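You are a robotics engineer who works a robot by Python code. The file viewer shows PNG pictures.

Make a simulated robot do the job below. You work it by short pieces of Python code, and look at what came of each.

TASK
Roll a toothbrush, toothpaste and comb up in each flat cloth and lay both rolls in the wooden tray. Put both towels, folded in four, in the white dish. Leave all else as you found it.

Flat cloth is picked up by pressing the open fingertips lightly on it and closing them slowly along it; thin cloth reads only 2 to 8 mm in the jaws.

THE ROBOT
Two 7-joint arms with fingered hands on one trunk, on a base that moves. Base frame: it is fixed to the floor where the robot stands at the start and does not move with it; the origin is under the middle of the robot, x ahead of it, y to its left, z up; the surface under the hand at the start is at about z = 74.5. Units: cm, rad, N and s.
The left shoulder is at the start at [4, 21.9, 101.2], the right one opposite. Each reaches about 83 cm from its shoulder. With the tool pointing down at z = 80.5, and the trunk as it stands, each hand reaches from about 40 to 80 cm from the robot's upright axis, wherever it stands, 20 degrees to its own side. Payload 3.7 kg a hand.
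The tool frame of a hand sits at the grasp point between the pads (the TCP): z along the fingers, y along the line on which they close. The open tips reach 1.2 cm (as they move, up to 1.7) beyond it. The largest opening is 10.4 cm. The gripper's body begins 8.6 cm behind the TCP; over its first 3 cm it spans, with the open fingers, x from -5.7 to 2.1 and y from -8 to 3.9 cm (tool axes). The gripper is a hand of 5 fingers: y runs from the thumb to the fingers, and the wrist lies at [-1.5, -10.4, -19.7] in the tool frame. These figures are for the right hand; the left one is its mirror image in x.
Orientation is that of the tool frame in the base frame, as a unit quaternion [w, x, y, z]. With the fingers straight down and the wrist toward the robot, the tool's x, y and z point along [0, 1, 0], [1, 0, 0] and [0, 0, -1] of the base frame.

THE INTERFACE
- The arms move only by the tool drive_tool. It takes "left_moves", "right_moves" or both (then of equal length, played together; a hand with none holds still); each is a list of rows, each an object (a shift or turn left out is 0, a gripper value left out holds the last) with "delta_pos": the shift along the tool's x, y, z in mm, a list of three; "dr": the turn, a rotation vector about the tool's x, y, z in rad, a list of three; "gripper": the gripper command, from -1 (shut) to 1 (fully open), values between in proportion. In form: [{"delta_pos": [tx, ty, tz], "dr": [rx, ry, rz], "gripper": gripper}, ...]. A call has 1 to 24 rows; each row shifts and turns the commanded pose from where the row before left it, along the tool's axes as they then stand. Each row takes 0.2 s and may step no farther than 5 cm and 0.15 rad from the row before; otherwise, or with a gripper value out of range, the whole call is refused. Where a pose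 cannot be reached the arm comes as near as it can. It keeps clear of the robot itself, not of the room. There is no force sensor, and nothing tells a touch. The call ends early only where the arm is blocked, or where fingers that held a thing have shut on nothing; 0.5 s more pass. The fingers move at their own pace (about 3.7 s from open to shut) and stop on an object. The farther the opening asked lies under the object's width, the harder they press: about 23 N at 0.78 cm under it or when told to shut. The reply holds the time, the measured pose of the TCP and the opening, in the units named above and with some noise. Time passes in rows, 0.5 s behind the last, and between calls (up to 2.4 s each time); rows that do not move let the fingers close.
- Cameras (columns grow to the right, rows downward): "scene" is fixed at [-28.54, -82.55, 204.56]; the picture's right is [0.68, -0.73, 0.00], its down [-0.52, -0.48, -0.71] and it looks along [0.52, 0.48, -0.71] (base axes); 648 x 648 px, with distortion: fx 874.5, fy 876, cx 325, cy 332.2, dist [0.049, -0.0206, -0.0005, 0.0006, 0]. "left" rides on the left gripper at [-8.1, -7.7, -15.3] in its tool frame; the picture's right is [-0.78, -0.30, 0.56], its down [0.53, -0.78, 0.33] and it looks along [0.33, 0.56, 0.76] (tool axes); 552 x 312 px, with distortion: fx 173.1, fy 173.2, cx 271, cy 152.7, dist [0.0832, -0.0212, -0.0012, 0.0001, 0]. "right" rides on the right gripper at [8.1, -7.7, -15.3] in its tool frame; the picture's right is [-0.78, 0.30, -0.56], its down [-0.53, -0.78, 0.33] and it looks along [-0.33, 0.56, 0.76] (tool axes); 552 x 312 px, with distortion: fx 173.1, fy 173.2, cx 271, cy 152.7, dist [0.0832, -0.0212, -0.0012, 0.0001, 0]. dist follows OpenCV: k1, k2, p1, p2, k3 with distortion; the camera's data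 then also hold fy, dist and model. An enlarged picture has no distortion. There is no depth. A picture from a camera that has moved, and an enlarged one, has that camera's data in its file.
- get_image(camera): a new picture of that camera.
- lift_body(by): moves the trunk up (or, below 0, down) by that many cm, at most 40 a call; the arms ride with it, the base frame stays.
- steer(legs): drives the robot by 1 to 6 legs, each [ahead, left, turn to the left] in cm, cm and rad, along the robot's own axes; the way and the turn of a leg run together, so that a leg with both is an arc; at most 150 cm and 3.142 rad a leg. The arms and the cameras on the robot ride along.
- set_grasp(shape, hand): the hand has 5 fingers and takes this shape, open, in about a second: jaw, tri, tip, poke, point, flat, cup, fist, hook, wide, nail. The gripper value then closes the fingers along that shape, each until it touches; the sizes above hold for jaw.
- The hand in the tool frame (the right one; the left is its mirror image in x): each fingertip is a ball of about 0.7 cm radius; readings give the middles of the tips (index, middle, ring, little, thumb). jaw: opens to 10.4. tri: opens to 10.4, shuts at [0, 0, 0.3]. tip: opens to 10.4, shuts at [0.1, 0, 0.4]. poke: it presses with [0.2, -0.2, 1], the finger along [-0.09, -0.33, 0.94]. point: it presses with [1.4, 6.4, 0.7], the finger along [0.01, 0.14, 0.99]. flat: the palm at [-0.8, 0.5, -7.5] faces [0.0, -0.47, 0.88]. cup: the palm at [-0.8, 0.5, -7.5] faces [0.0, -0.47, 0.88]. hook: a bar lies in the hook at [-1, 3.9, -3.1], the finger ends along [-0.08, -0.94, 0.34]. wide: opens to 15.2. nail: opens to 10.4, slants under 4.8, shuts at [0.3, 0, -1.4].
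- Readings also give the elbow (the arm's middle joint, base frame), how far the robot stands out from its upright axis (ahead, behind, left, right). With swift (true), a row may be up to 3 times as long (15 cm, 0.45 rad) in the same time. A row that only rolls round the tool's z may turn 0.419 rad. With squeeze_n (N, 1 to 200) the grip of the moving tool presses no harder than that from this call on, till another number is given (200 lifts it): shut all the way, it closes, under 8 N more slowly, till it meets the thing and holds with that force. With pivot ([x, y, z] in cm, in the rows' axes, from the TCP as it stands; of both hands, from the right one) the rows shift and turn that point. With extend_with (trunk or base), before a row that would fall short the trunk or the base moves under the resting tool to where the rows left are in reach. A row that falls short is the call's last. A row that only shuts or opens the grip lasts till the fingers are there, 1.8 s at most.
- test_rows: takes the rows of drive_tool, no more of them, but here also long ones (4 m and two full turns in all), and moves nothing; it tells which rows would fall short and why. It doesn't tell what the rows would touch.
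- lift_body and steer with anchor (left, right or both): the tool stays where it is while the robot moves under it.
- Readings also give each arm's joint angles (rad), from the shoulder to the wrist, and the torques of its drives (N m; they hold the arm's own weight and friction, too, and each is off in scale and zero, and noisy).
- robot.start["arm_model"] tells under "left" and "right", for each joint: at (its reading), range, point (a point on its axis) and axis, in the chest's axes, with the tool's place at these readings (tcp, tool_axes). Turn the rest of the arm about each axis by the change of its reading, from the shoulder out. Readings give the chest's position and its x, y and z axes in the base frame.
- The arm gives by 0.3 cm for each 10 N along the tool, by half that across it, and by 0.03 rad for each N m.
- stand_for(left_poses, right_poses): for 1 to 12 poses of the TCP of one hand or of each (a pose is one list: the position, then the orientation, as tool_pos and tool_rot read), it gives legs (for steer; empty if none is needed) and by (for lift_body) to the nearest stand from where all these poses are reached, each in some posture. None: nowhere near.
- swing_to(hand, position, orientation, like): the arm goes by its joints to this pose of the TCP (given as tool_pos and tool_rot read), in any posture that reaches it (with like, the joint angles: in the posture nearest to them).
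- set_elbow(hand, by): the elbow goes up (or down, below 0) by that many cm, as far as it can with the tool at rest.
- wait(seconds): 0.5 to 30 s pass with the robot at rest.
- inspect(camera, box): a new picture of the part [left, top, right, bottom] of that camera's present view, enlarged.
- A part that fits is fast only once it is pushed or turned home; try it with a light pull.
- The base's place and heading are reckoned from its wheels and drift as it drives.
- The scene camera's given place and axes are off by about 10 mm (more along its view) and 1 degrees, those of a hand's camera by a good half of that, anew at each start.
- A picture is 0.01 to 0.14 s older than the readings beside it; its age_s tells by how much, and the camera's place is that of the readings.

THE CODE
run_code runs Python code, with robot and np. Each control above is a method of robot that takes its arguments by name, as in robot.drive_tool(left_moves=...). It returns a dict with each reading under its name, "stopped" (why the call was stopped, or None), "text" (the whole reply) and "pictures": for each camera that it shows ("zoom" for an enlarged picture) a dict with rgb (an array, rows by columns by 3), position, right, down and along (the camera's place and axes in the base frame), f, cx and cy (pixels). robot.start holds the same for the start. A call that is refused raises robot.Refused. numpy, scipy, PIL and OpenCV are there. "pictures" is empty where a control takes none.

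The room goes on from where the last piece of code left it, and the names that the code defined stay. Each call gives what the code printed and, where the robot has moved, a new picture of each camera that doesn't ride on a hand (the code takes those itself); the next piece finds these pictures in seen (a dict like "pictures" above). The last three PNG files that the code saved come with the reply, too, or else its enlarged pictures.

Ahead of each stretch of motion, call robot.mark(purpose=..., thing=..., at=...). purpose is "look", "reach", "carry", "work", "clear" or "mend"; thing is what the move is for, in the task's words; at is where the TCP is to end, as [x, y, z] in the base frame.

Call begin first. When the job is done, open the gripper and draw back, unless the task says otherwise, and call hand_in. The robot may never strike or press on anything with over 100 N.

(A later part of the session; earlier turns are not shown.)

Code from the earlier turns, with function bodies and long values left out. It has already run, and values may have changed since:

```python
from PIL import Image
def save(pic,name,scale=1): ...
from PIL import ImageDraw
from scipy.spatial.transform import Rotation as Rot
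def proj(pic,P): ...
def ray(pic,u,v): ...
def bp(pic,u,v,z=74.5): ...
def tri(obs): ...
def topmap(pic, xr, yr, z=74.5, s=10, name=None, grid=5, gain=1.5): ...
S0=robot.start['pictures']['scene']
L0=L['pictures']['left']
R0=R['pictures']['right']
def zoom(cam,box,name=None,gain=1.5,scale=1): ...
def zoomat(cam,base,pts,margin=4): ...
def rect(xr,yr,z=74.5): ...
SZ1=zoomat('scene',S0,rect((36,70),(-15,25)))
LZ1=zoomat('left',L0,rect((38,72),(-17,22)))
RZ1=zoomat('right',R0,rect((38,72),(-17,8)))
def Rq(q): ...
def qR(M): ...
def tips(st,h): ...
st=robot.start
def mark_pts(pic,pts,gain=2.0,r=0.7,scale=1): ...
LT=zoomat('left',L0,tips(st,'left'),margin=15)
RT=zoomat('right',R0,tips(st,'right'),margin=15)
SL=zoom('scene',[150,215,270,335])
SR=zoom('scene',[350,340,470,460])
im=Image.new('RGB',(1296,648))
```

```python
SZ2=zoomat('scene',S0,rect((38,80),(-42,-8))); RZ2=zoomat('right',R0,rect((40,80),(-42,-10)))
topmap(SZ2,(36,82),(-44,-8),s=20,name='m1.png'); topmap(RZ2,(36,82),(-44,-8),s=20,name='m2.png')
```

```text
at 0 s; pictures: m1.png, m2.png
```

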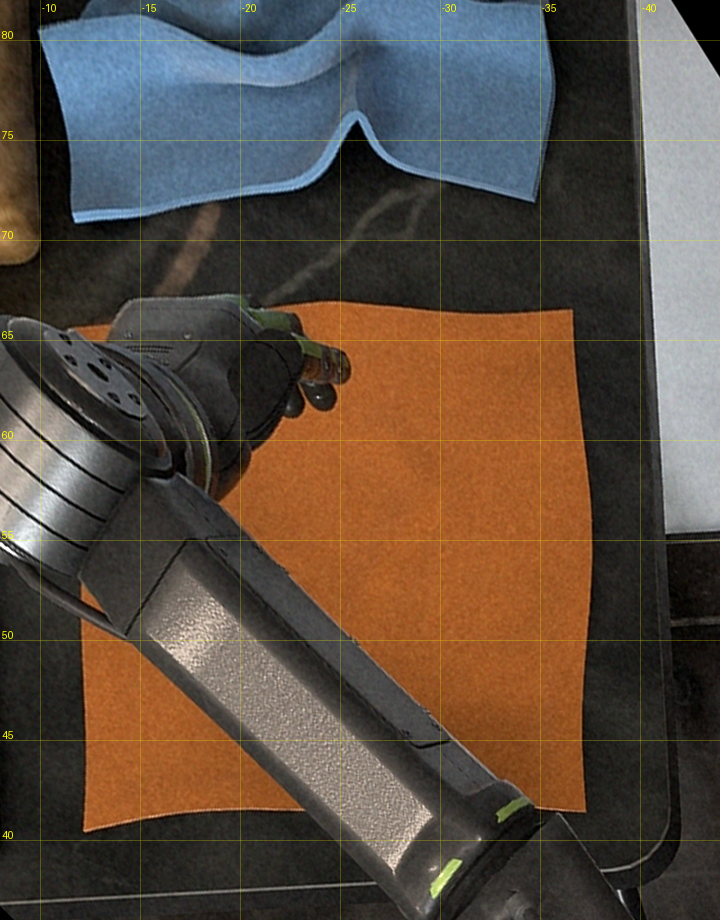

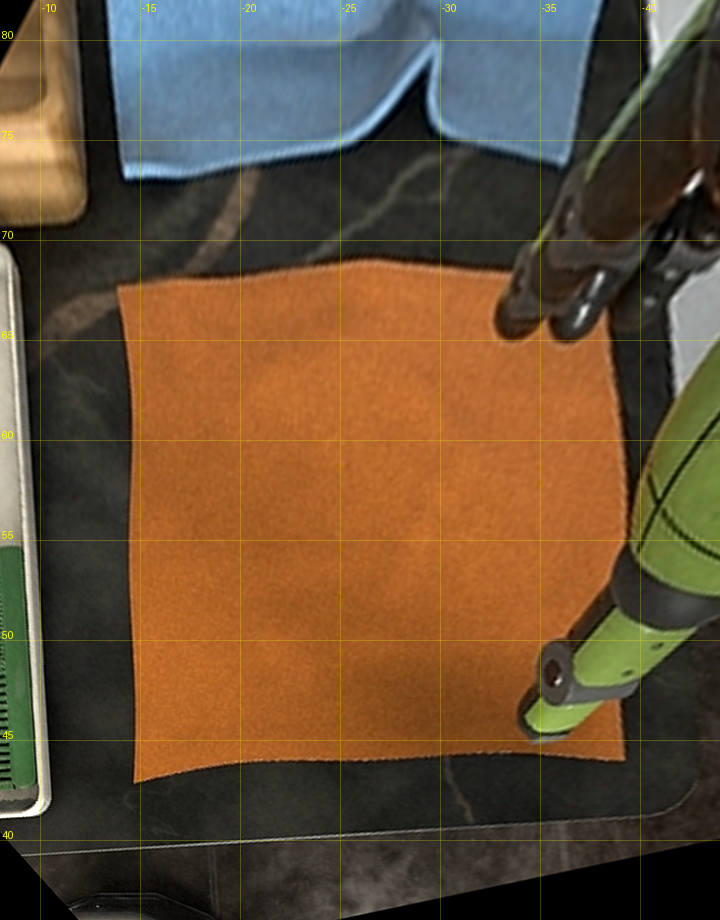

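```python
from scipy.optimize import least_squares
def camM(pic): return np.stack([pic['right'],pic['down'],pic['along']],1)
OBS=[]  # (cam, campos, camM, dir_cam, point id or fixed (hand,world pt), view id, sigma rad)
def dcam(pic,u,v): return camM(pic).T@ray(pic,u,v)
def raw(pic): return pic.get('raw',pic)
def addobs(cam,pic,u,v,pid,view,sig=0.08):
    r=raw(pic); OBS.append(dict(cam=cam,p=np.array(r['position']),M=camM(r),d=dcam(pic,u,v),pid=pid,view=view,sig=sig))
def addmap(cam,pic,xr,yr,s,uv,pid,view,z=74.5,sig=0.08):
    P=[xr[1]-uv[1]/s,yr[1]-uv[0]/s,z]; u,v=proj(pic,P)[0]; addobs(cam,pic,u,v,pid,view,sig)
A=((35,73),(-18,26),25)
F={'T_gfr':((82,241),(143,186),None),'T_gnr':((93,868),(164,832),None),'T_ofl':((937,186),(1026,116),(997,133)),'T_onl':((955,814),None,(1017,753)),
'gcomb_fl':((744,514),(838,467),(808,461)),'ribNR':((598,569),(694,530),(662,518)),'ribNL':((420,579),(508,540),None),
'ocomb_fl':((372,729),(455,695),None),'ocomb_fr':((675,766),(767,732),None),'obrush_b':((679,423),(775,374),(743,370)),'gbrush_b':((546,191),(643,126),(607,133))}
for k,(s_,l_,r_) in F.items():
    sg=0.2 if 'brush' in k else 0.08
    if s_: addmap('scene',SZ1,*A,s_,k,'S',sig=sg)
    if l_: addmap('left',LZ1,*A,l_,k,'left0',sig=sg)
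    if r_: addmap('right',RZ1,*A,r_,k,'right0',sig=sg)
B=((36,82),(-44,-8),20)
for k,(s_,r_) in {'T_onr':((585,812),(625,761)),'bl_nl':((74,222),(124,179)),'bl_nr':((535,202),(568,166)),'bl_pk':((357,111),(436,40))}.items():
    addmap('scene',SZ2,*B,s_,k,'S',sig=0.12); addmap('right',RZ2,*B,r_,k,'right0',sig=0.12)
nomt={'left':np.array([[-0.6,5.9,0.3],[1.1,5.9,0.4],[2.8,6,0],[4.3,5.7,-1.9],[0,-6,0.2]])}
nomt['right']=nomt['left']*[-1,1,1]
def tipsw(st,h): return np.array(st[h+'_tool_pos'])+(0.5*nomt[h]+0.5*np.array(st[h+'_fingertips']))@Rq(st[h+'_tool_rot']).T
tl,tr=tipsw(st,'left'),tipsw(st,'right')
for i,uv in {0:(580,57),1:(532,97),2:(480,122),4:(728,563)}.items(): addobs('left',LT,uv[0]/2-.25,uv[1]/2-.25,('left0',tl[i]),'left0',0.12)
for i,uv in {0:(551,66),1:(594,104),2:(645,133),3:(737,147),4:(423,548)}.items(): addobs('right',RT,uv[0]/2-.25,uv[1]/2-.25,('right0',tr[i]),'right0',0.12)
for i,uv in {4:(256,516),0:(517,361),1:(484,343),2:(453,314)}.items(): addobs('scene',SL,*uv,('left0',tl[i]),'S',0.15)
for i,uv in {3:(440,417),2:(397,427),1:(355,410)}.items(): addobs('scene',SR,*uv,('right0',tr[i]),'S',0.15)
CAL={c:np.zeros(6) for c in ('scene','left','right')}; PT={}; VO={}; ZT=74.5
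def BA(verbose=True):
    global ZT
    pids=sorted({o['pid'] for o in OBS if isinstance(o['pid'],str)})
    views=sorted(({o['view'] for o in OBS}|{o['pid'][0] for o in OBS if not isinstance(o['pid'],str)})-{'S'})
    x0=[CAL[c] for c in ('scene','left','right')]+[[ZT],np.zeros(6)]+[VO.get(v,np.zeros(6)) for v in views]
    for k in pids:
        if k not in PT:
            o=[o for o in OBS if isinstance(o['pid'],str) and o['pid']==k][-1]; d=o['M']@o['d']; PT[k]=o['p']+d*(75-o['p'][2])/d[2]
        x0.append(PT[k])
    x0=np.concatenate(x0); nv=len(views)
    def un(x):
        cal={c:x[6*i:6*i+6] for i,c in enumerate(('scene','left','right'))}
        ho={'left':x[19:22],'right':x[22:25]}
        vo={v:x[25+6*i:31+6*i] for i,v in enumerate(views)}
        pt={k:x[25+6*nv+3*i:28+6*nv+3*i] for i,k in enumerate(pids)}
        return cal,x[18],ho,vo,pt
    def res(x,det=False):
        cal,zt,ho,vo,pt=un(x); r=[];D=[]
        Rc={c:Rot.from_rotvec(cal[c][3:]).as_matrix() for c in cal}
        Rv={v:Rot.from_rotvec(vo[v][3:]).as_matrix() for v in vo}
        off=lambda v: vo[v][:3]+ho['left' if v.startswith('left') else 'right']
        for o in OBS:
            c=o['cam']; p=o['p']+o['M']@cal[c][:3]; M=o['M']@Rc[c]
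            if o['view']!='S':
                p=p+off(o['view'])
                if isinstance(o['pid'],str): M=Rv[o['view']]@M
            P=pt[o['pid']] if isinstance(o['pid'],str) else o['pid'][1]+off(o['pid'][0])
            w=M.T@(P-p); e=np.cross(o['d'],w); r+=list(e/o['sig']); D.append((c,o['pid'] if isinstance(o['pid'],str) else 'tip',round(float(np.linalg.norm(e)),2)))
        r+=list(cal['scene']/[1,1,1.5,.015,.015,.015])
        for c in ('left','right'): r+=list(cal[c]/[.45,.45,.5,.009,.009,.009]); r+=list(ho[c]/0.2)
        for v in vo: r+=list(vo[v]/[.15,.15,.15,.004,.004,.004])
        r.append((zt-74.5)/0.4)
        for k in pt:
            if k.startswith('T_'): r.append((pt[k][2]-zt-0.15)/0.06)
        return D if det else np.array(r)
    s=least_squares(res,x0,loss='soft_l1',f_scale=2)
    cal,ZT,ho,vo,pt=un(s.x); CAL.update(cal); VO.update(vo); PT.update(pt)
    if verbose:
        np.set_printoptions(precision=3,suppress=True)
        print('cal',cal,'zt',ZT,'ho',ho); print(vo); print({k:v.round(2).tolist() for k,v in pt.items()}); print([d for d in res(s.x,True) if d[2]>0.15])
    return ho
HO=BA()
def fix(pic,cam):
    r=raw(pic); M=camM(r); q=dict(r); q['raw']=r
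    q['position']=r['position']+M@CAL[cam][:3]; M2=M@Rot.from_rotvec(CAL[cam][3:]).as_matrix()
    q['right'],q['down'],q['along']=M2[:,0],M2[:,1],M2[:,2]; return q
```

```text
cal {'scene': array([ 0.719,  0.514,  1.025,  0.002,  0.01 , -0.005]), 'left': array([ 0.014,  0.143,  0.584, -0.007, -0.002,  0.011]), 'right': array([-0.556,  0.131, -0.749, -0.001,  0.003,  0.001])} zt 74.58381135881525 ho {'left': array([ 0.066,  0.084, -0.124]), 'right': array([-0.084, -0.062,  0.13 ])}
{'left0': array([ 0.037,  0.047, -0.068,  0.001,  0.003, -0.001]), 'right0': array([-0.047, -0.035,  0.072, -0.   ,  0.001, -0.   ])}
{'T_gfr': [64.85, 20.4, 74.73], 'T_gnr': [39.84, 19.82, 74.74], 'T_ofl': [67.06, -13.45, 74.75], 'T_onl': [42.05, -14.18, 74.73], 'T_onr': [43.05, -38.95, 74.73], 'bl_nl': [72.12, -13.83, 75.07], 'bl_nr': [73.63, -36.38, 74.39], 'bl_pk': [76.03, -28.66, 77.18], 'gbrush_b': [66.01, 1.31, 75.87], 'gcomb_fl': [53.61, -6.12, 75.29], 'obrush_b': [57.06, -3.69, 75.49], 'ocomb_fl': [45.06, 8.41, 75.33], 'ocomb_fr': [43.61, -3.44, 75.28], 'ribNL': [50.85, 6.37, 75.59], 'ribNR': [51.21, -0.61, 75.63]}
[('right', 'tip', 0.16)]
at 0 s; pictures: none, as the robot has not moved
```

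```python
_zoom=zoom
def zoom(cam,box,name=None,gain=1.5,scale=1): return fix(_zoom(cam,box,name,gain,scale),cam)
def img(cam): return fix(robot.get_image(camera=cam)['pictures'][cam],cam)
S0=fix(S0,'scene');L0=fix(L0,'left');R0=fix(R0,'right')
def show(pic,name,gain=1.5,scale=1):
    im=Image.fromarray(np.clip(pic['rgb'].astype(float)*gain,0,255).astype(np.uint8))
    if scale!=1: im=im.resize((int(im.width*scale),int(im.height*scale)),Image.LANCZOS)
    if name: im.save(name)
    return im
a=zoomat('left',L0,rect((39,56),(-10,10),75.3)); topmap(a,(38,57),(-12,12),z=75.3,s=45,name='m1.png',grid=2,gain=1.2)
b=zoomat('right',R0,rect((40,56),(-10,-4),75.3)); show(b,'m2.png',1.2,2)
c=zoomat('scene',S0,rect((40,55),(-10,10),75.3)); show(c,'m3.png',1.5,1.5)
```

```text
at 0 s; pictures: m1.png, m2.png, m3.png
```

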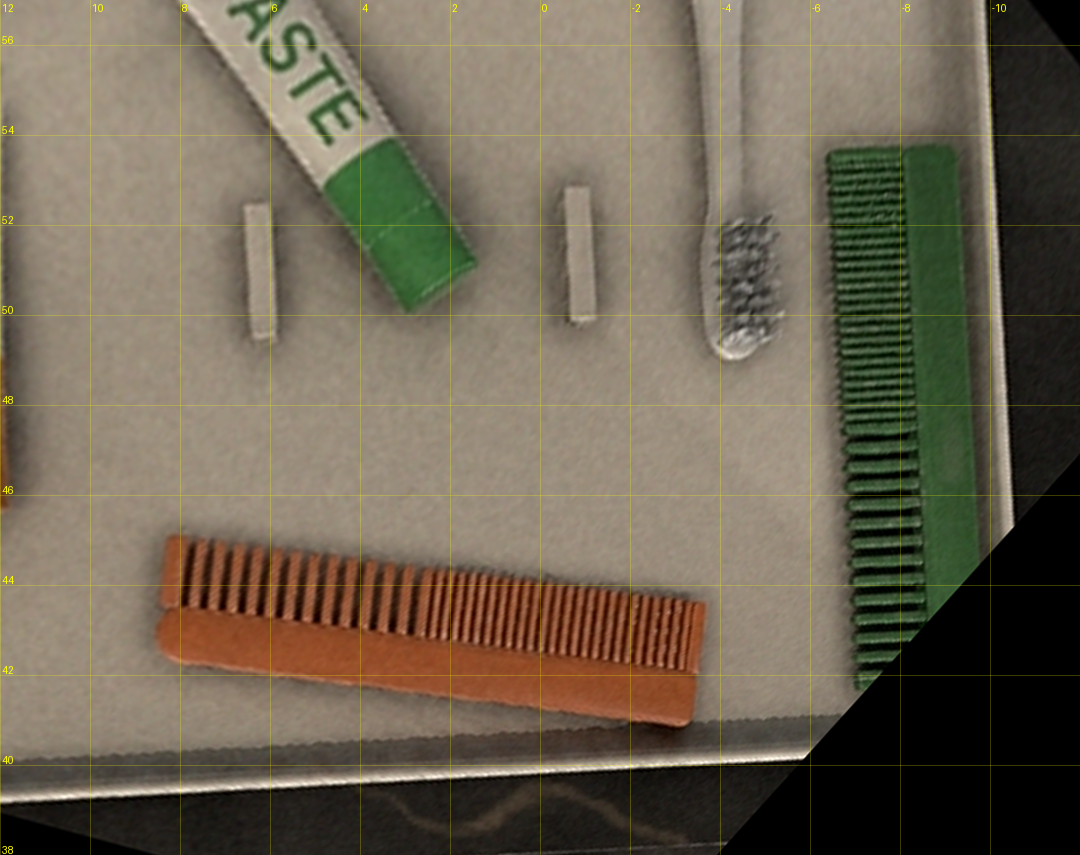

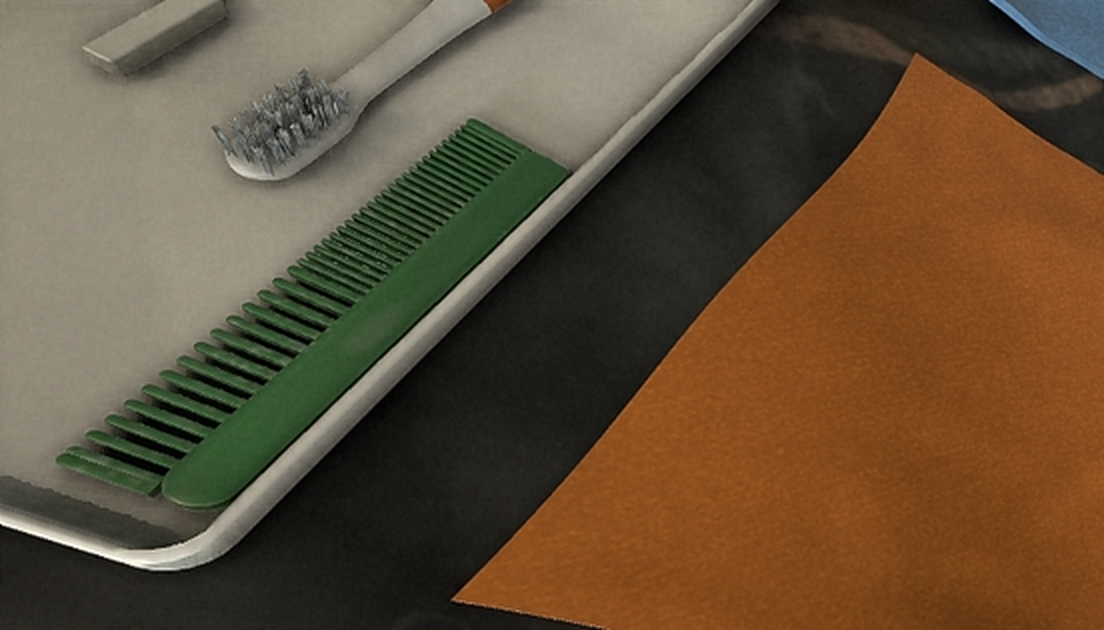

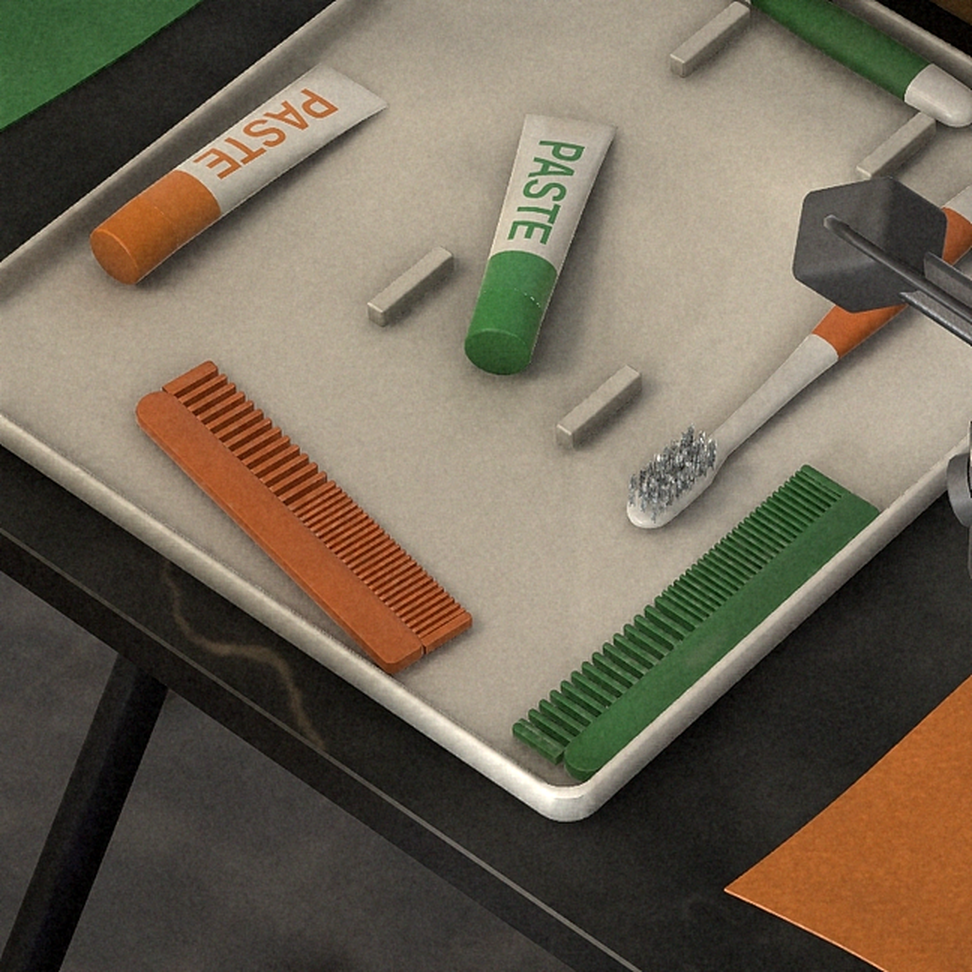

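```python
from scipy.interpolate import PchipInterpolator
R00=np.array([[0,1,0],[1,0,0],[0,0,-1.]]).T
def ori(yaw=0,pitch=0,roll=0): return Rot.from_euler('ZYX',[yaw,pitch,roll],degrees=True).as_matrix()@R00
def ypr(M): return Rot.from_matrix(M@R00.T).as_euler('ZYX',degrees=True)
ST=robot.start
CMD={h:[np.array(ST[h+'_tool_pos'],float),Rq(ST[h+'_tool_rot'])] for h in ('left','right')}
GR={'left':1.0,'right':1.0}; OPEN={'left':10.4,'right':10.4}
def g_of(h,w): return float(np.clip(2*w/OPEN[h]-1,-1,1))
def sync(h=None):
    for k in ([h] if h else ['left','right']): CMD[k]=[np.array(ST[k+'_tool_pos'],float),Rq(ST[k+'_tool_rot'])]
def W(p,o=None,w=None,v=None,n=None): return dict(p=None if p is None else np.array(p,float),o=o,w=w,v=v,n=n)
def plan(h,wps,v=4.0,a=0.135,start=None):
    """smooth path through waypoints; v: cm a row; w: opening asked from the start of that leg on"""
    p,M=start or CMD[h]; P=[p];Ms=[M];T=[0];G=[]
    for w in wps:
        p2=P[-1] if w['p'] is None else w['p']; M2=Ms[-1] if w['o'] is None else (w['o'] if np.shape(w['o'])==(3,3) else ori(*w['o']))
        ang=np.linalg.norm(Rot.from_matrix(Ms[-1].T@M2).as_rotvec())
        n=w['n'] or max(1,int(np.ceil(max(np.linalg.norm(p2-P[-1])/(w['v'] or v),ang/a)-1e-6)))
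        P.append(p2);Ms.append(M2);T.append(T[-1]+n);G.append(w['w'])
    T=np.array(T)
    while True:
        f=PchipInterpolator(T,np.array(P)) if len(T)>2 else (lambda t:P[0]+(P[1]-P[0])*t/T[1])
        out=[];bad=None;prev=P[0]
        for i in range(len(G)):
            rv=Rot.from_matrix(Ms[i].T@Ms[i+1]).as_rotvec(); n=T[i+1]-T[i]
            for k in range(1,n+1):
                q=np.array(f(T[i]+k))
                if np.linalg.norm(q-prev)>4.9 or np.linalg.norm(rv)/n>0.149: bad=i
                prev=q
                out.append((q,Ms[i]@Rot.from_rotvec(rv*k/n).as_matrix(),G[i] if k==1 else None))
        if bad is None: return out
        T[bad+1:]+=1
def torows(h,poses,start=None):
    p,M=start or CMD[h]; rows=[]
    for q,N,w in poses:
        r={'delta_pos':[float(x) for x in M.T@(q-p)*10],'dr':[float(x) for x in Rot.from_matrix(M.T@N).as_rotvec()]}
        if w is not None: r['gripper']=g_of(h,w)
        rows.append(r); p,M=q,N
    return rows
def rep(hs=('left','right'),tip=False):
    for h in hs:
        p=np.array(ST[h+'_tool_pos']); print(h,'pos',p,'ypr',ypr(Rq(ST[h+'_tool_rot'])).round(1),'w',ST[h+'_grip_width'],'err',(p-CMD[h][0]).round(2),'elb',ST[h+'_elbow'])
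        print('   q',ST[h+'_joint angles'],'tq',ST[h+'_joint torques'])
        if tip: print('   tips',ST[h+'_fingertips'])
    print('t',ST['t'],'stopped',ST['stopped'])
def run(left=None,right=None,**kw):
    global ST
    ps={h:list(x) for h,x in (('left',left),('right',right)) if x}
    n=max(len(x) for x in ps.values())
    for h in ps: ps[h]+= [(ps[h][-1][0],ps[h][-1][1],None)]*(n-len(ps[h]))
    k=int(np.ceil(n/24)); m=int(np.ceil(n/k))
    for i in range(0,n,m):
        args={h+'_moves':torows(h,x[i:i+m]) for h,x in ps.items()}
        ST=robot.drive_tool(**args,**kw)
        for h,x in ps.items(): CMD[h]=list(x[i:i+m][-1][:2])
        if ST['stopped']:
            print('STOPPED',ST['stopped']); print(ST['text'][:400]); [sync(h) for h in ps]; return False
    return True
def go(left=None,right=None,v=4.0,**kw):
    return run(plan('left',left,v) if left else None,plan('right',right,v) if right else None,**kw)
def test(left=None,right=None):
    args={}
    for h,x in (('left',left),('right',right)):
        if x:
            ps=[];p,M=CMD[h]
            for w in x:
                p=p if w['p'] is None else w['p']; M=M if w['o'] is None else (w['o'] if np.shape(w['o'])==(3,3) else ori(*w['o'])); ps.append((p,M,None))
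            args[h+'_moves']=torows(h,ps)
    print(robot.test_rows(**args)['text'])
def shape(h,s):
    global ST
    ST=robot.set_grasp(shape=s,hand=h); OPEN[h]=15.2 if s=='wide' else 10.4
a=zoomat('left',L0,rect((55,70),(-8,17),75.5)); topmap(a,(53,72),(-11,18),z=75.6,s=38,name='m1.png',grid=2,gain=1.2)
b=zoomat('scene',S0,rect((55,70),(-8,17),75.5)); topmap(b,(53,72),(-11,18),z=75.6,s=38,name='m2.png',grid=2,gain=1.4)
c=zoomat('left',L0,rect((44,60),(1,17),75.5)); topmap(c,(43,61),(-1,18),z=75.8,s=45,name='m3.png',grid=2,gain=1.2)
test(right=[W((43,3,84),(0,0,0)),W((43,3,75.5),(0,0,0)),W((52,-26,84)),W((58,-3.5,84),(90,0,0)),W((58,-3.5,76)),W((50,13,84)),W((50,13,76))])
test(left=[W((47.6,-8,84),(-90,0,0)),W((47.6,-8,75.5)),W((48,32,84),(0,0,0)),W((66,5,84)),W((66,5,76),(0,-15,0))])
```

```text
right hand would fall short: row 4, 5, 6, 7 (row 4: joint 7 at its end (1 is at the shoulder); short by 12.4 cm and 0.838 rad; another posture of the arm reaches the last pose; with extend_with the robot looks for a place from which the rows are in reach)
right fingertips at the last pose, as now bent (base frame): [[49.3, 18.9, 75.8], [51.0, 19.0, 75.7], [52.7, 19.0, 76.1], [54.2, 18.8, 78.0], [49.9, 7.2, 75.9]]
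every row is in reach
left fingertips at the last pose, as now bent (base frame): [[71.6, 4.4, 77.4], [71.7, 6.1, 77.3], [71.7, 7.8, 77.7], [71.0, 9.3, 79.5], [60.3, 5.0, 74.4]]
at 0 s; pictures: scene, m1.png, m2.png, m3.png
```

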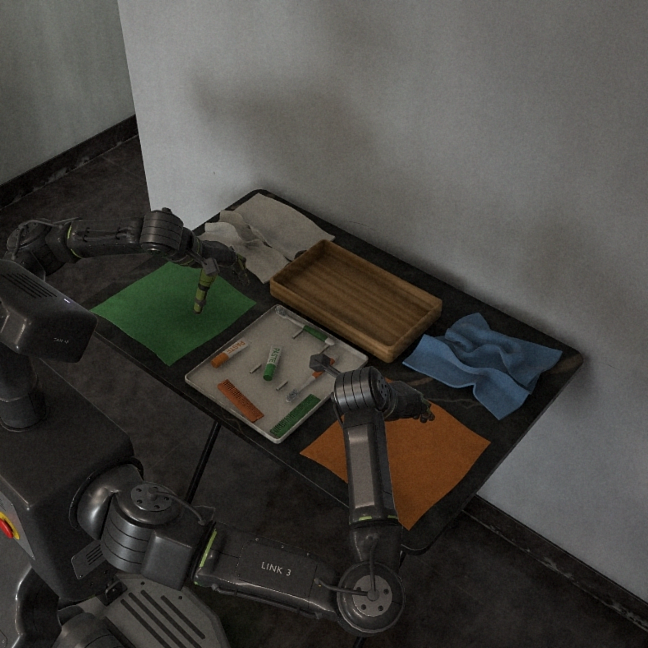

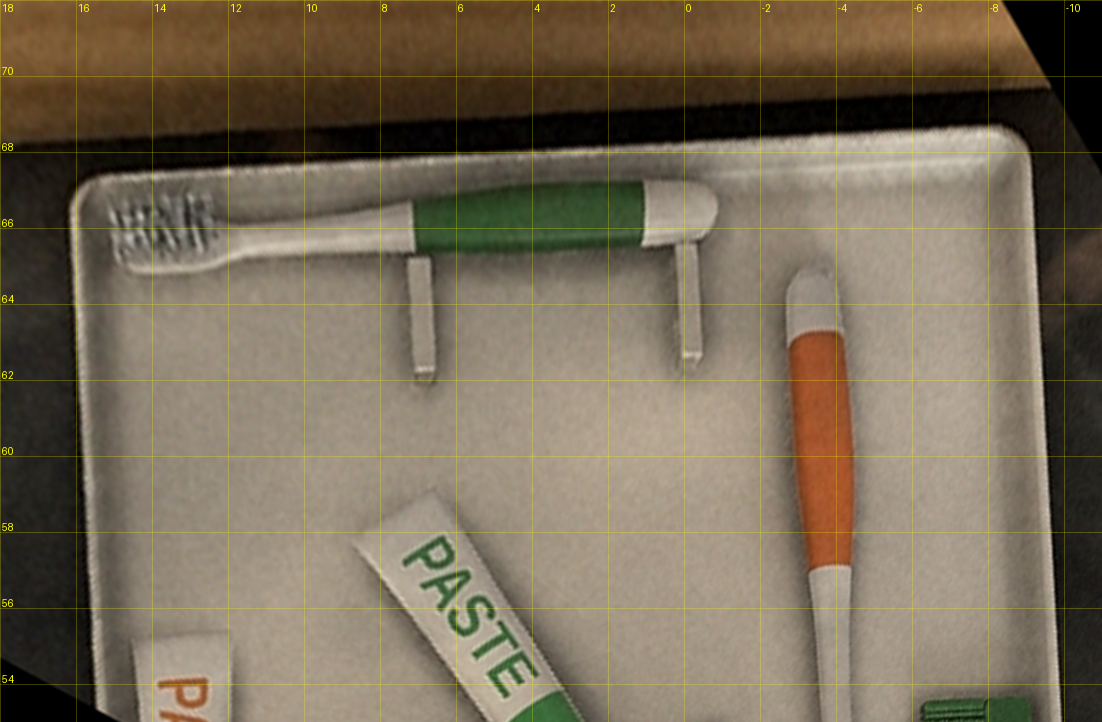

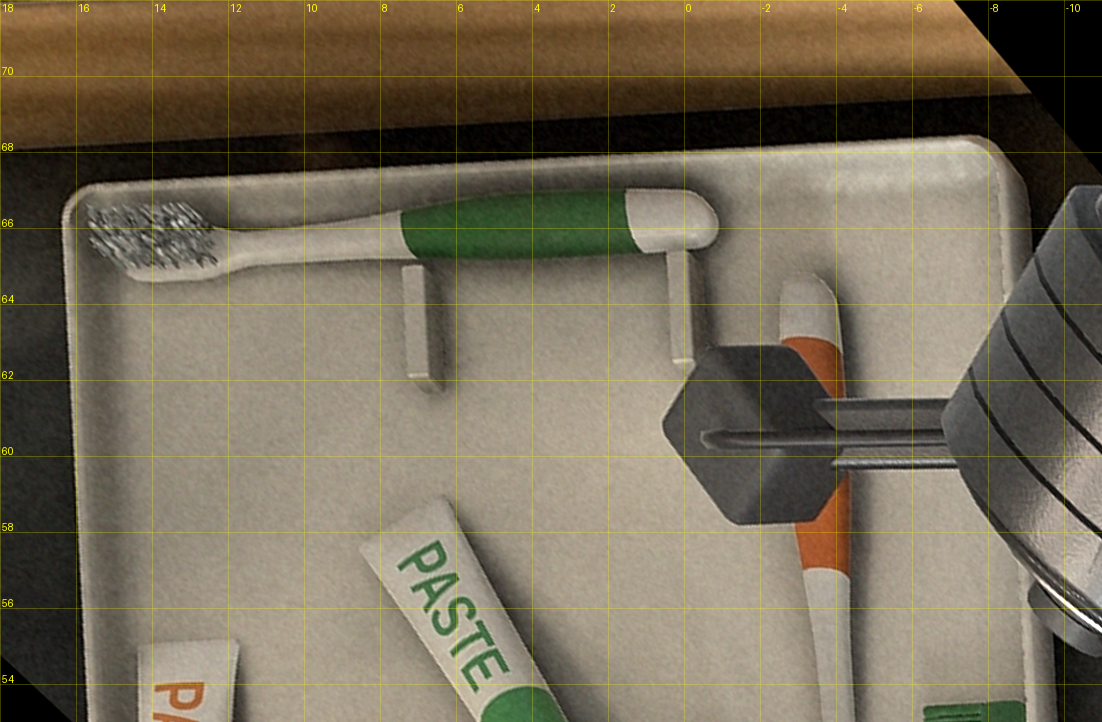

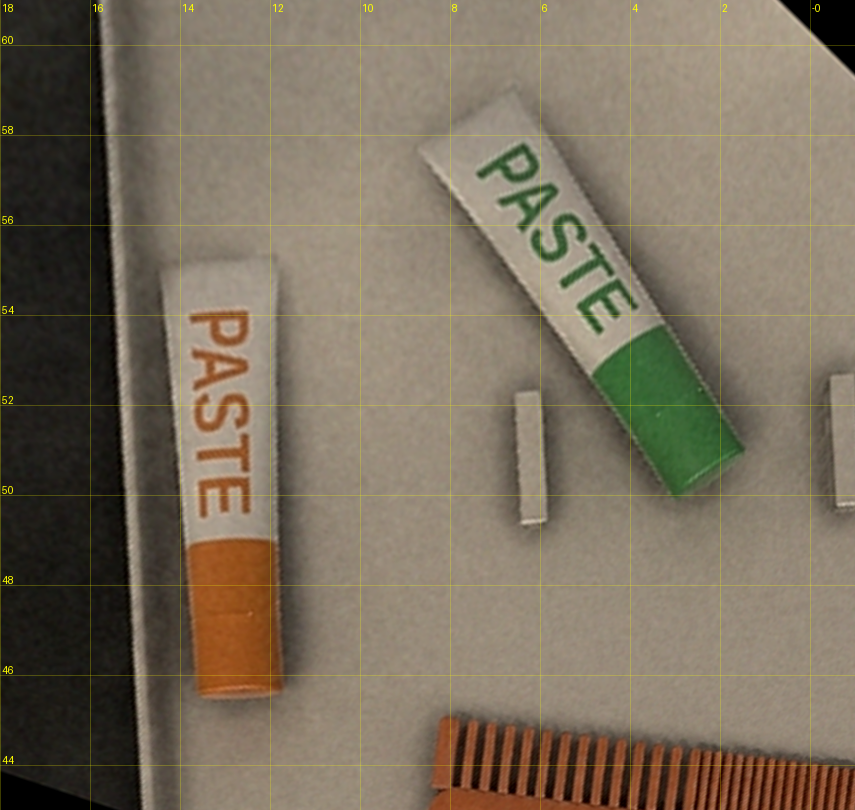

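```python
AM=robot.start['arm_model']
def fk(h,q,chest=None):
    m=AM[h]; Rm=np.eye(3); t=np.zeros(3); pts=[]
    for i in range(7):
        a=np.array(m['axis'][i]); a=a/np.linalg.norm(a); p=np.array(m['point'][i]); pts.append(Rm@p+t)
        Ri=Rot.from_rotvec(a*(q[i]-m['at'][i])).as_matrix()
        t=Rm@(p-Ri@p)+t; Rm=Rm@Ri
    c=np.array(ST['chest position'] if chest is None else chest); C=np.array(ST['chest axes']).T
    return c+C@(Rm@np.array(m['tcp'])+t), C@Rm@np.array(m['tool_axes']).T, [c+C@p for p in pts]
def ik(h,p,M,q0,chest=None,wq=0.05):
    rg=np.array(AM[h]['range']); q0=np.clip(q0,rg[:,0]+.02,rg[:,1]-.02)
    def r(q):
        a,b,_=fk(h,q,chest); return np.r_[a-p,20*Rot.from_matrix(b.T@M).as_rotvec(),wq*(q-q0)]
    s=least_squares(r,q0,bounds=(rg[:,0]+.01,rg[:,1]-.01)); return s.x,float(np.linalg.norm(s.fun[:6]))
print(fk('right',ST['right_joint angles'])[0],fk('left',ST['left_joint angles'])[0])
seq=[((43,3,84),(0,0,0)),((43,3,75.5),(-7,0,0)),((52,-26,76),(0,0,0)),((58,-3.5,76),(45,0,0)),((58,-3.5,76),(92,0,0)),((50,13,76),(92,0,0)),((46,-36,76),(20,0,0)),((52,-26,77),(0,-25,0)),((56,-26,77),(0,20,0)),((58,-26,77),(0,60,0)),((75,-2,79),(0,0,0))]
for q0 in (ST['right_joint angles'],[1.124,1.058,-0.829,2.0,1.05,-1.517,0.77]):
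    q=np.array(q0); print('--')
    for p,o in seq:
        q,e=ik('right',np.array(p),ori(*o),q); print(p,o,q.round(2),round(e,2),fk('right',q)[2][3].round(0))
```

```text
[ 49.399 -28.205  86.656] [50.08  14.191 90.857]
--
(43, 3, 84) (0, 0, 0) [ 1.25  0.17 -1.18  1.97 -2.46  1.98 -1.73] 0.0 [ 34. -25.  92.]
(43, 3, 75.5) (-7, 0, 0) [ 1.11  0.18 -1.33  1.93 -2.63  1.91 -1.6 ] 0.0 [ 33. -26.  88.]
(52, -26, 76) (0, 0, 0) [ 1.07  1.01 -1.11  1.92 -2.3   1.25 -2.25] 0.0 [ 21. -48.  93.]
(58, -3.5, 76) (45, 0, 0) [ 1.28  0.45 -1.29  1.41 -1.94  1.03 -2.99] 0.0 [ 32. -34.  93.]
(58, -3.5, 76) (92, 0, 0) [ 1.83  0.18 -2.56  1.01 -2.85 -0.87 -1.79] 3.87 [ 35. -27. 108.]
(50, 13, 76) (92, 0, 0) [ 1.96 -0.19 -2.56  1.15 -2.85 -0.63 -1.47] 0.74 [ 33. -15. 111.]
(46, -36, 76) (20, 0, 0) [ 2.27  1.34 -2.56  1.92 -1.69  0.6  -2.89] 0.0 [ 11. -53. 105.]
(52, -26, 77) (0, -25, 0) [ 0.3   0.8  -0.35  2.15 -2.85  1.12 -2.43] 0.4 [ 12. -44.  80.]
(56, -26, 77) (0, 20, 0) [ 0.94  0.49 -0.48  1.4  -2.46  1.81 -2.8 ] 0.0 [ 28. -36.  86.]
(58, -26, 77) (0, 60, 0) [ 1.51  0.25 -1.56  0.35 -1.57  1.78 -2.99] 4.0 [ 35. -28.  99.]
(75, -2, 79) (0, 0, 0) [ 1.52 -0.23 -1.64  0.13 -1.81  0.87 -2.67] 1.62 [ 34. -13. 100.]
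--
(43, 3, 84) (0, 0, 0) [ 1.25  0.17 -1.18  1.97  0.69 -1.98  1.41] 0.0 [ 34. -25.  92.]
(43, 3, 75.5) (-7, 0, 0) [ 1.11  0.18 -1.33  1.93  0.51 -1.91  1.54] 0.0 [ 33. -26.  88.]
(52, -26, 76) (0, 0, 0) [ 1.07  1.01 -1.11  1.92  0.84 -1.25  0.89] 0.0 [ 21. -48.  93.]
(58, -3.5, 76) (45, 0, 0) [ 1.2   0.42 -1.17  1.41  1.13 -1.11  0.11] 0.0 [ 32. -33.  91.]
(58, -3.5, 76) (92, 0, 0) [ 1.24  0.22 -0.98  0.9   1.55 -1.42 -1.07] 0.0 [ 34. -27.  92.]
(50, 13, 76) (92, 0, 0) [ 1.19 -0.01 -1.08  1.1   1.39 -1.28 -0.67] 0.0 [ 34. -20.  90.]
(46, -36, 76) (20, 0, 0) [ 0.28  0.79  0.11  1.92  0.98 -1.52 -0.12] 0.0 [ 12. -45.  80.]
(52, -26, 77) (0, -25, 0) [ 0.2   0.36 -0.02  2.15  0.22 -1.24  0.22] 0.0 [ 12. -33.  72.]
(56, -26, 77) (0, 20, 0) [ 0.87  0.27 -0.16  1.4   0.33 -1.93  0.11] 0.0 [ 29. -30.  83.]
(58, -26, 77) (0, 60, 0) [ 1.45  0.11 -0.34  0.13  0.32 -1.84 -0.06] 3.64 [ 36. -25.  99.]
(75, -2, 79) (0, 0, 0) [ 1.46 -0.27 -0.44  0.13  0.17 -0.92  0.4 ] 1.61 [ 34. -13. 100.]
at 0 s; pictures: none, as the robot has not moved
```

```python
robot.mark(purpose='reach',thing='green comb',at=[47.6,-7.7,80])
shape('left','nail'); print(ST['left_fingertips'])
go(left=[W((48.5,-2,85),(-65,0,0),w=3.9),W((47.6,-7.7,80),(-87,0,0),v=3)])
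rep(['left'],True)
L1=img('left'); S1=img('scene')
a=zoomat('left',L1,list(tips(ST,'left'))+rect((42,53),(-11,-4),75),margin=8); mark_pts(a,tips(ST,'left'),gain=1.3,scale=2).save('a.png')
b=zoomat('scene',S1,[ST['left_tool_pos']+np.array(d) for d in ([0,9,12],[0,-9,12],[0,9,-6],[0,-9,-6])]); mark_pts(b,tips(ST,'left'),gain=1.8,scale=1.5).save('b.png')
```

```text
[[-0.09, 5.75, 0.29], [0.96, -0.44, -4.19], [2.44, -0.68, -5.18], [3.71, -0.87, -5.51], [-0.01, -5.97, 0.13]]
left pos [47.54 -7.7  80.11] ypr [-87.    0.1   0. ] w 4.01 err [-0.06  0.    0.11] elb [34.09, 27.47, 92.62]
   q [1.269, 0.236, -1.169, 1.457, 1.48, -1.251, -0.41] tq [18.1, -0.42, 6.79, 1.32, 0.28, 0.54, -0.01]
   tips [[-0.26, 2.68, -1.41], [0.89, -0.34, -4.7], [2.52, -0.64, -5.41], [3.66, -0.79, -6.13], [-0.13, -2.8, -1.49]]
t 4.5 stopped None
at 5 s; pictures: scene, a.png, b.png
```

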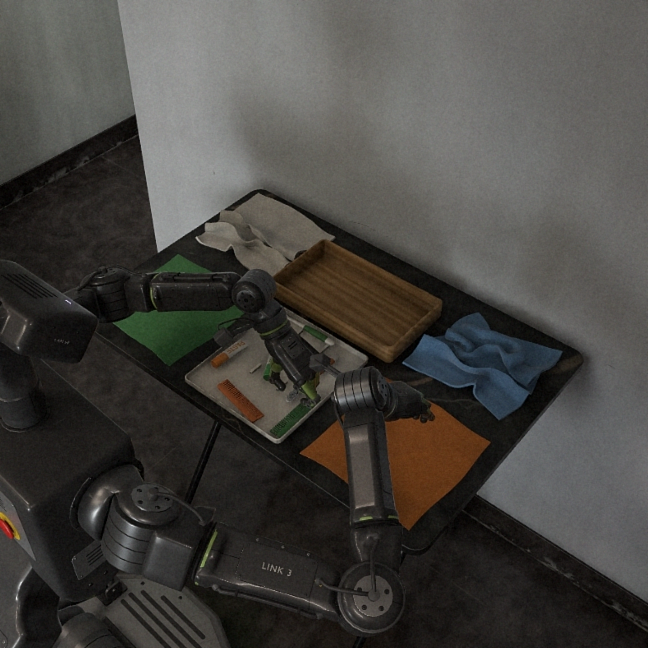

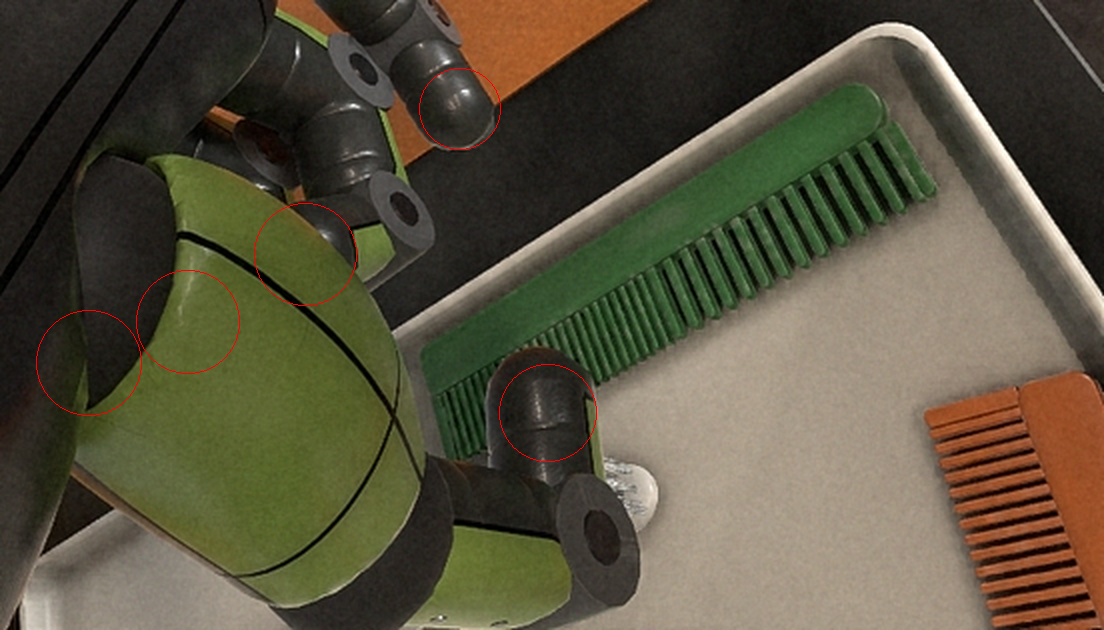

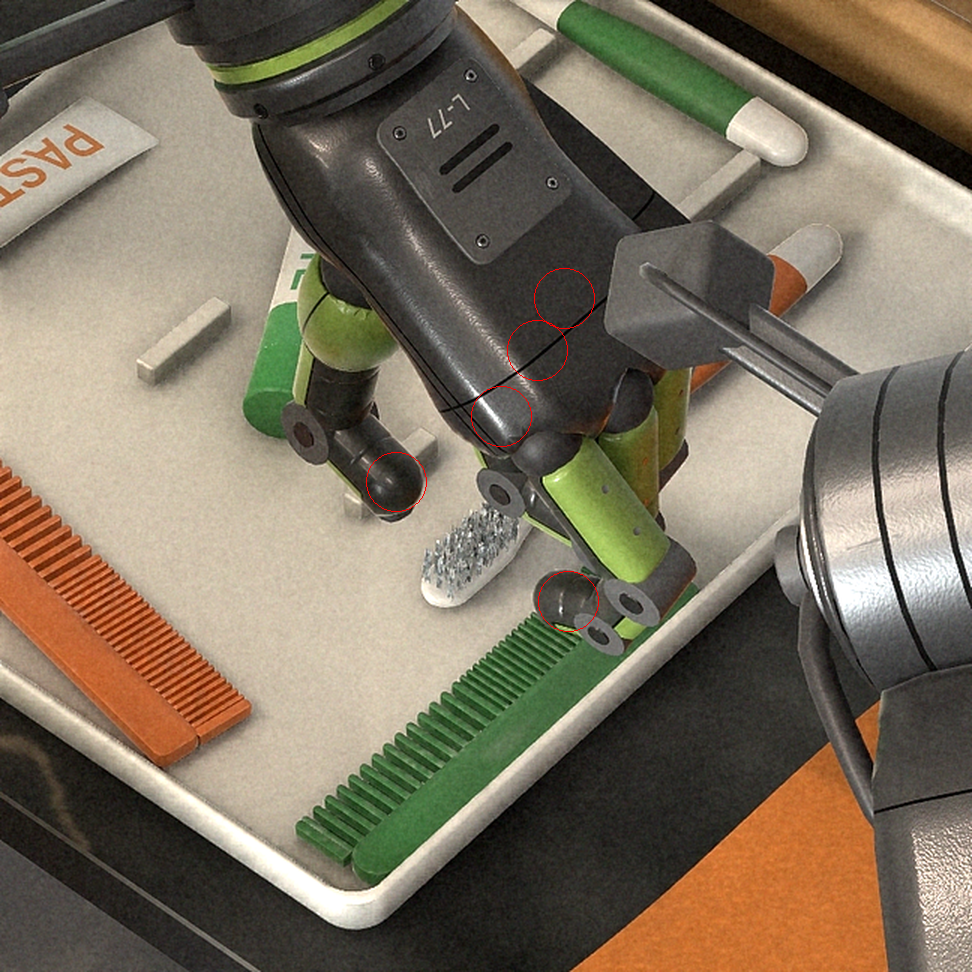

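```python
def totool(h,P): return Rq(ST[h+'_tool_rot']).T@(np.array(P)-np.array(ST[h+'_tool_pos']))
def hit_tool_plane(h,pic,u,v,xv):
    o=totool(h,pic['position']); d=Rq(ST[h+'_tool_rot']).T@ray(pic,u,v); return o+d*(xv-o[0])/d[0]
P,e=tri([(a,602/2,537/2),(b,306/1.5,433/1.5)]); print('thumb hub',totool('left',P),e)
P,e=tri([(a,404/2,206/2),(b,500/1.5,493/1.5)]); print('mid dip hub',totool('left',P),e)
for n,uv in dict(dip=(598,637),pip=(631,601)).items(): print(n,hit_tool_plane('left',b,uv[0]/1.5,uv[1]/1.5,-0.95))
c=zoomat('left',L1,list(tips(ST,'left')[[0,4]])+[np.array(ST['left_tool_pos'])+[0,-7,5]],margin=10); mark_pts(c,tips(ST,'left'),gain=2,scale=2).save('a.png')
d=zoomat('scene',S1,[ST['left_tool_pos']+np.array(d) for d in ([0,5,5],[0,-6,5],[0,5,-1],[0,-6,-1])]); mark_pts(d,tips(ST,'left'),gain=2.2,scale=1.5).save('b.png')
e=zoomat('left',L1,rect((40,54),(-11,0),75.3)); topmap(e,(38,57),(-13,3),z=75.3,s=50,name='m1.png',grid=1,gain=1.2)
```

```text
thumb hub [-0.93  -4.865 -2.433] [0.04462355925723946, 0.044623559257247966]
mid dip hub [ 0.046  0.356 -3.277] [0.03930511623072774, 0.039305116230732795]
dip [-0.95   4.169 -1.866]
pip [-0.95   5.16  -3.892]
at 5 s; pictures: a.png, b.png, m1.png
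```

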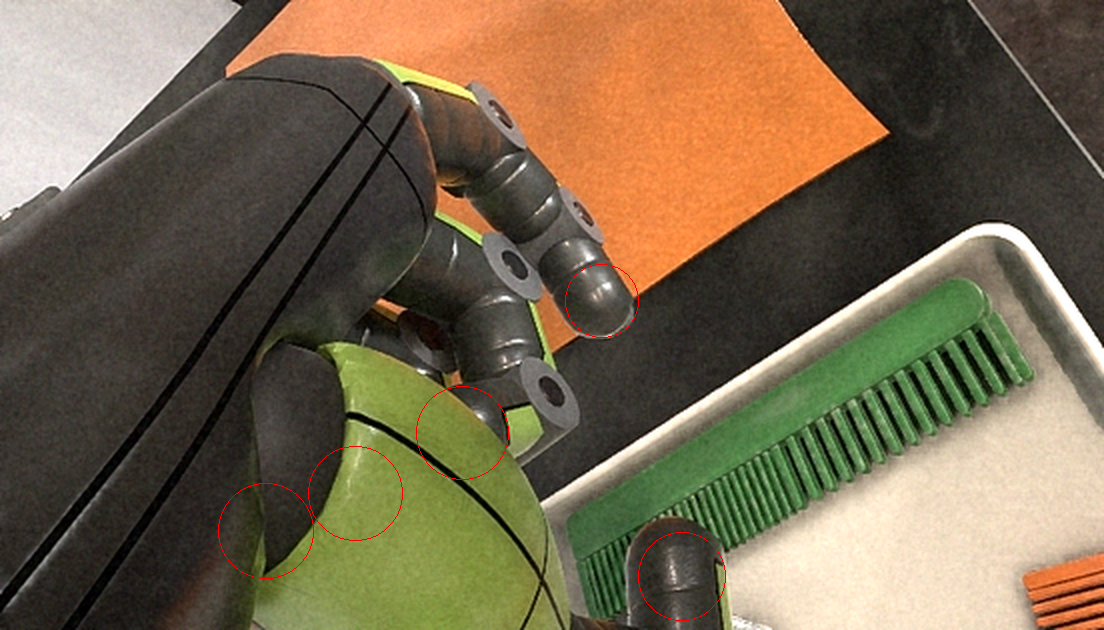

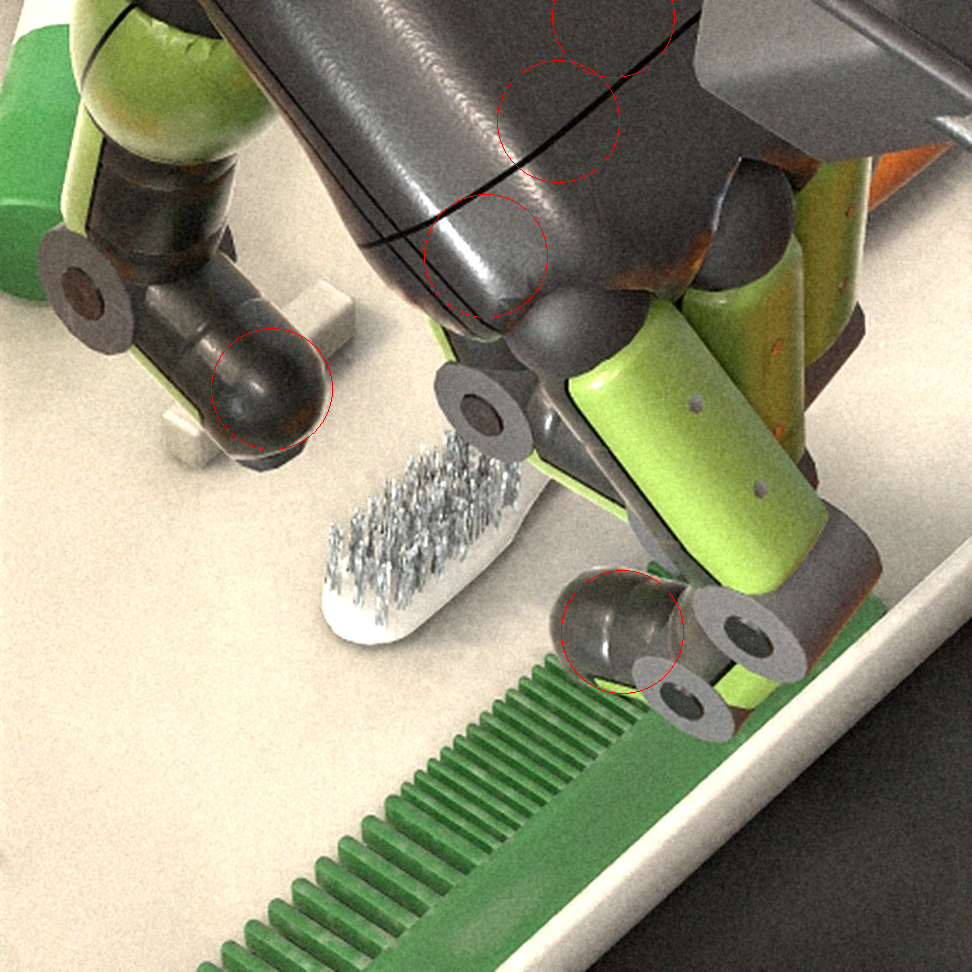

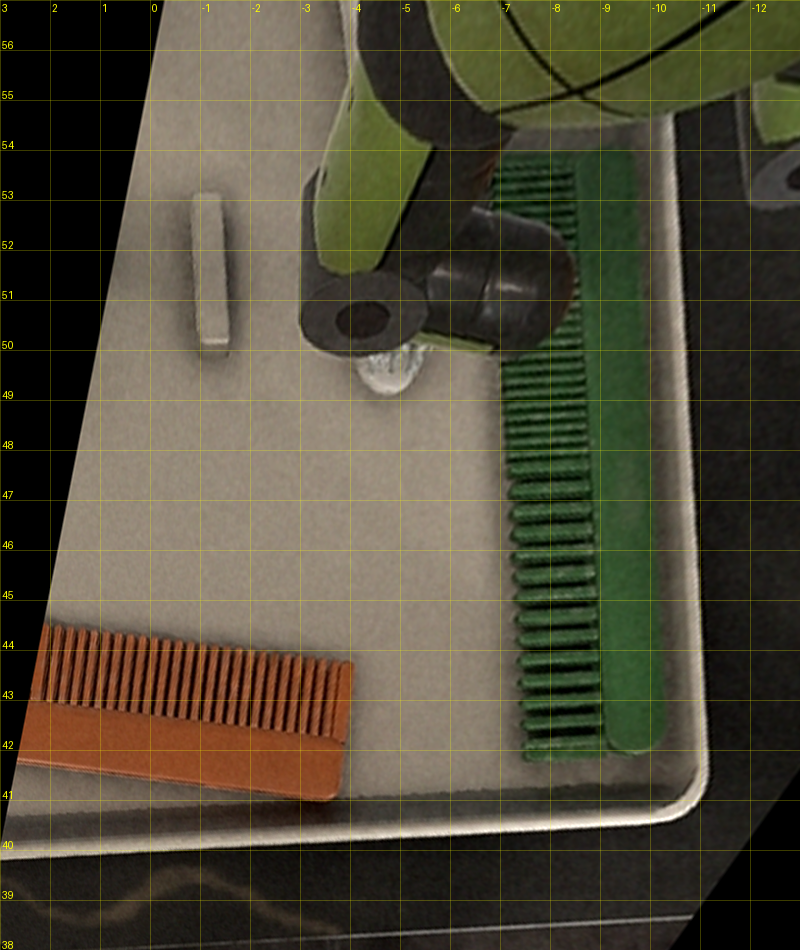

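```python
Cm=((38,57),(-13,3),50)
addmap('left',e,*Cm,(353,662),'ocomb_fr','left1',z=75.3,sig=0.06); addmap('left',e,*Cm,(211,267),'ribNR','left1',z=75.3,sig=0.06)
addobs('left',c,889/2,132/2,'T_onl','left1')
addmap('left',e,*Cm,(523,757),'gcomb_nl','left1',z=75.3); addmap('scene',SZ1,*A,(760,813),'gcomb_nl','S',sig=.12); addmap('right',RZ1,*A,(827,763),'gcomb_nl','right0',sig=.12)
t1=tips(ST,'left')
addobs('left',c,598/2,298/2,('left1',t1[0]),'left1',0.12); addobs('left',a,540/2,400/2,('left1',t1[4]),'left1',0.12)
addobs('scene',d,265/1.5,392/1.5,('left1',t1[4]),'S',0.12); addobs('scene',d,612/1.5,628/1.5,('left1',t1[0]),'S',0.12)
HO=BA()
e2=fix(e,'left'); topmap(e2,(38,57),(-13,3),z=75.3,s=50,name='m1.png',grid=1,gain=1.2)
```

```text
cal {'scene': array([ 0.738,  0.496,  1.241,  0.002,  0.01 , -0.007]), 'left': array([ 0.073,  0.134,  0.325, -0.007, -0.002,  0.008]), 'right': array([-0.567,  0.148, -0.738, -0.   ,  0.004,  0.   ])} zt 74.74235965133475 ho {'left': array([ 0.082,  0.117, -0.225]), 'right': array([-0.103, -0.095,  0.183])}
{'left0': array([ 0.068, -0.001, -0.075, -0.   ,  0.003, -0.001]), 'left1': array([-0.021,  0.066, -0.037,  0.002,  0.002,  0.   ]), 'right0': array([-0.057, -0.053,  0.098, -0.001,  0.001, -0.   ])}
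{'T_gfr': [64.69, 20.18, 74.89], 'T_gnr': [39.75, 19.57, 74.9], 'T_ofl': [66.95, -13.57, 74.91], 'T_onl': [42.01, -14.31, 74.89], 'T_onr': [43.03, -39.01, 74.89], 'bl_nl': [72.01, -13.94, 75.22], 'bl_nr': [73.54, -36.42, 74.56], 'bl_pk': [75.92, -28.72, 77.33], 'gbrush_b': [65.89, 1.16, 76.01], 'gcomb_fl': [53.52, -6.27, 75.45], 'gcomb_nl': [41.68, -6.98, 75.47], 'obrush_b': [56.96, -3.85, 75.65], 'ocomb_fl': [44.97, 8.21, 75.49], 'ocomb_fr': [43.55, -3.62, 75.45], 'ribNL': [50.75, 6.18, 75.75], 'ribNR': [51.12, -0.8, 75.8]}
[('right', 'tip', 0.17)]
at 5 s; pictures: m1.png
```

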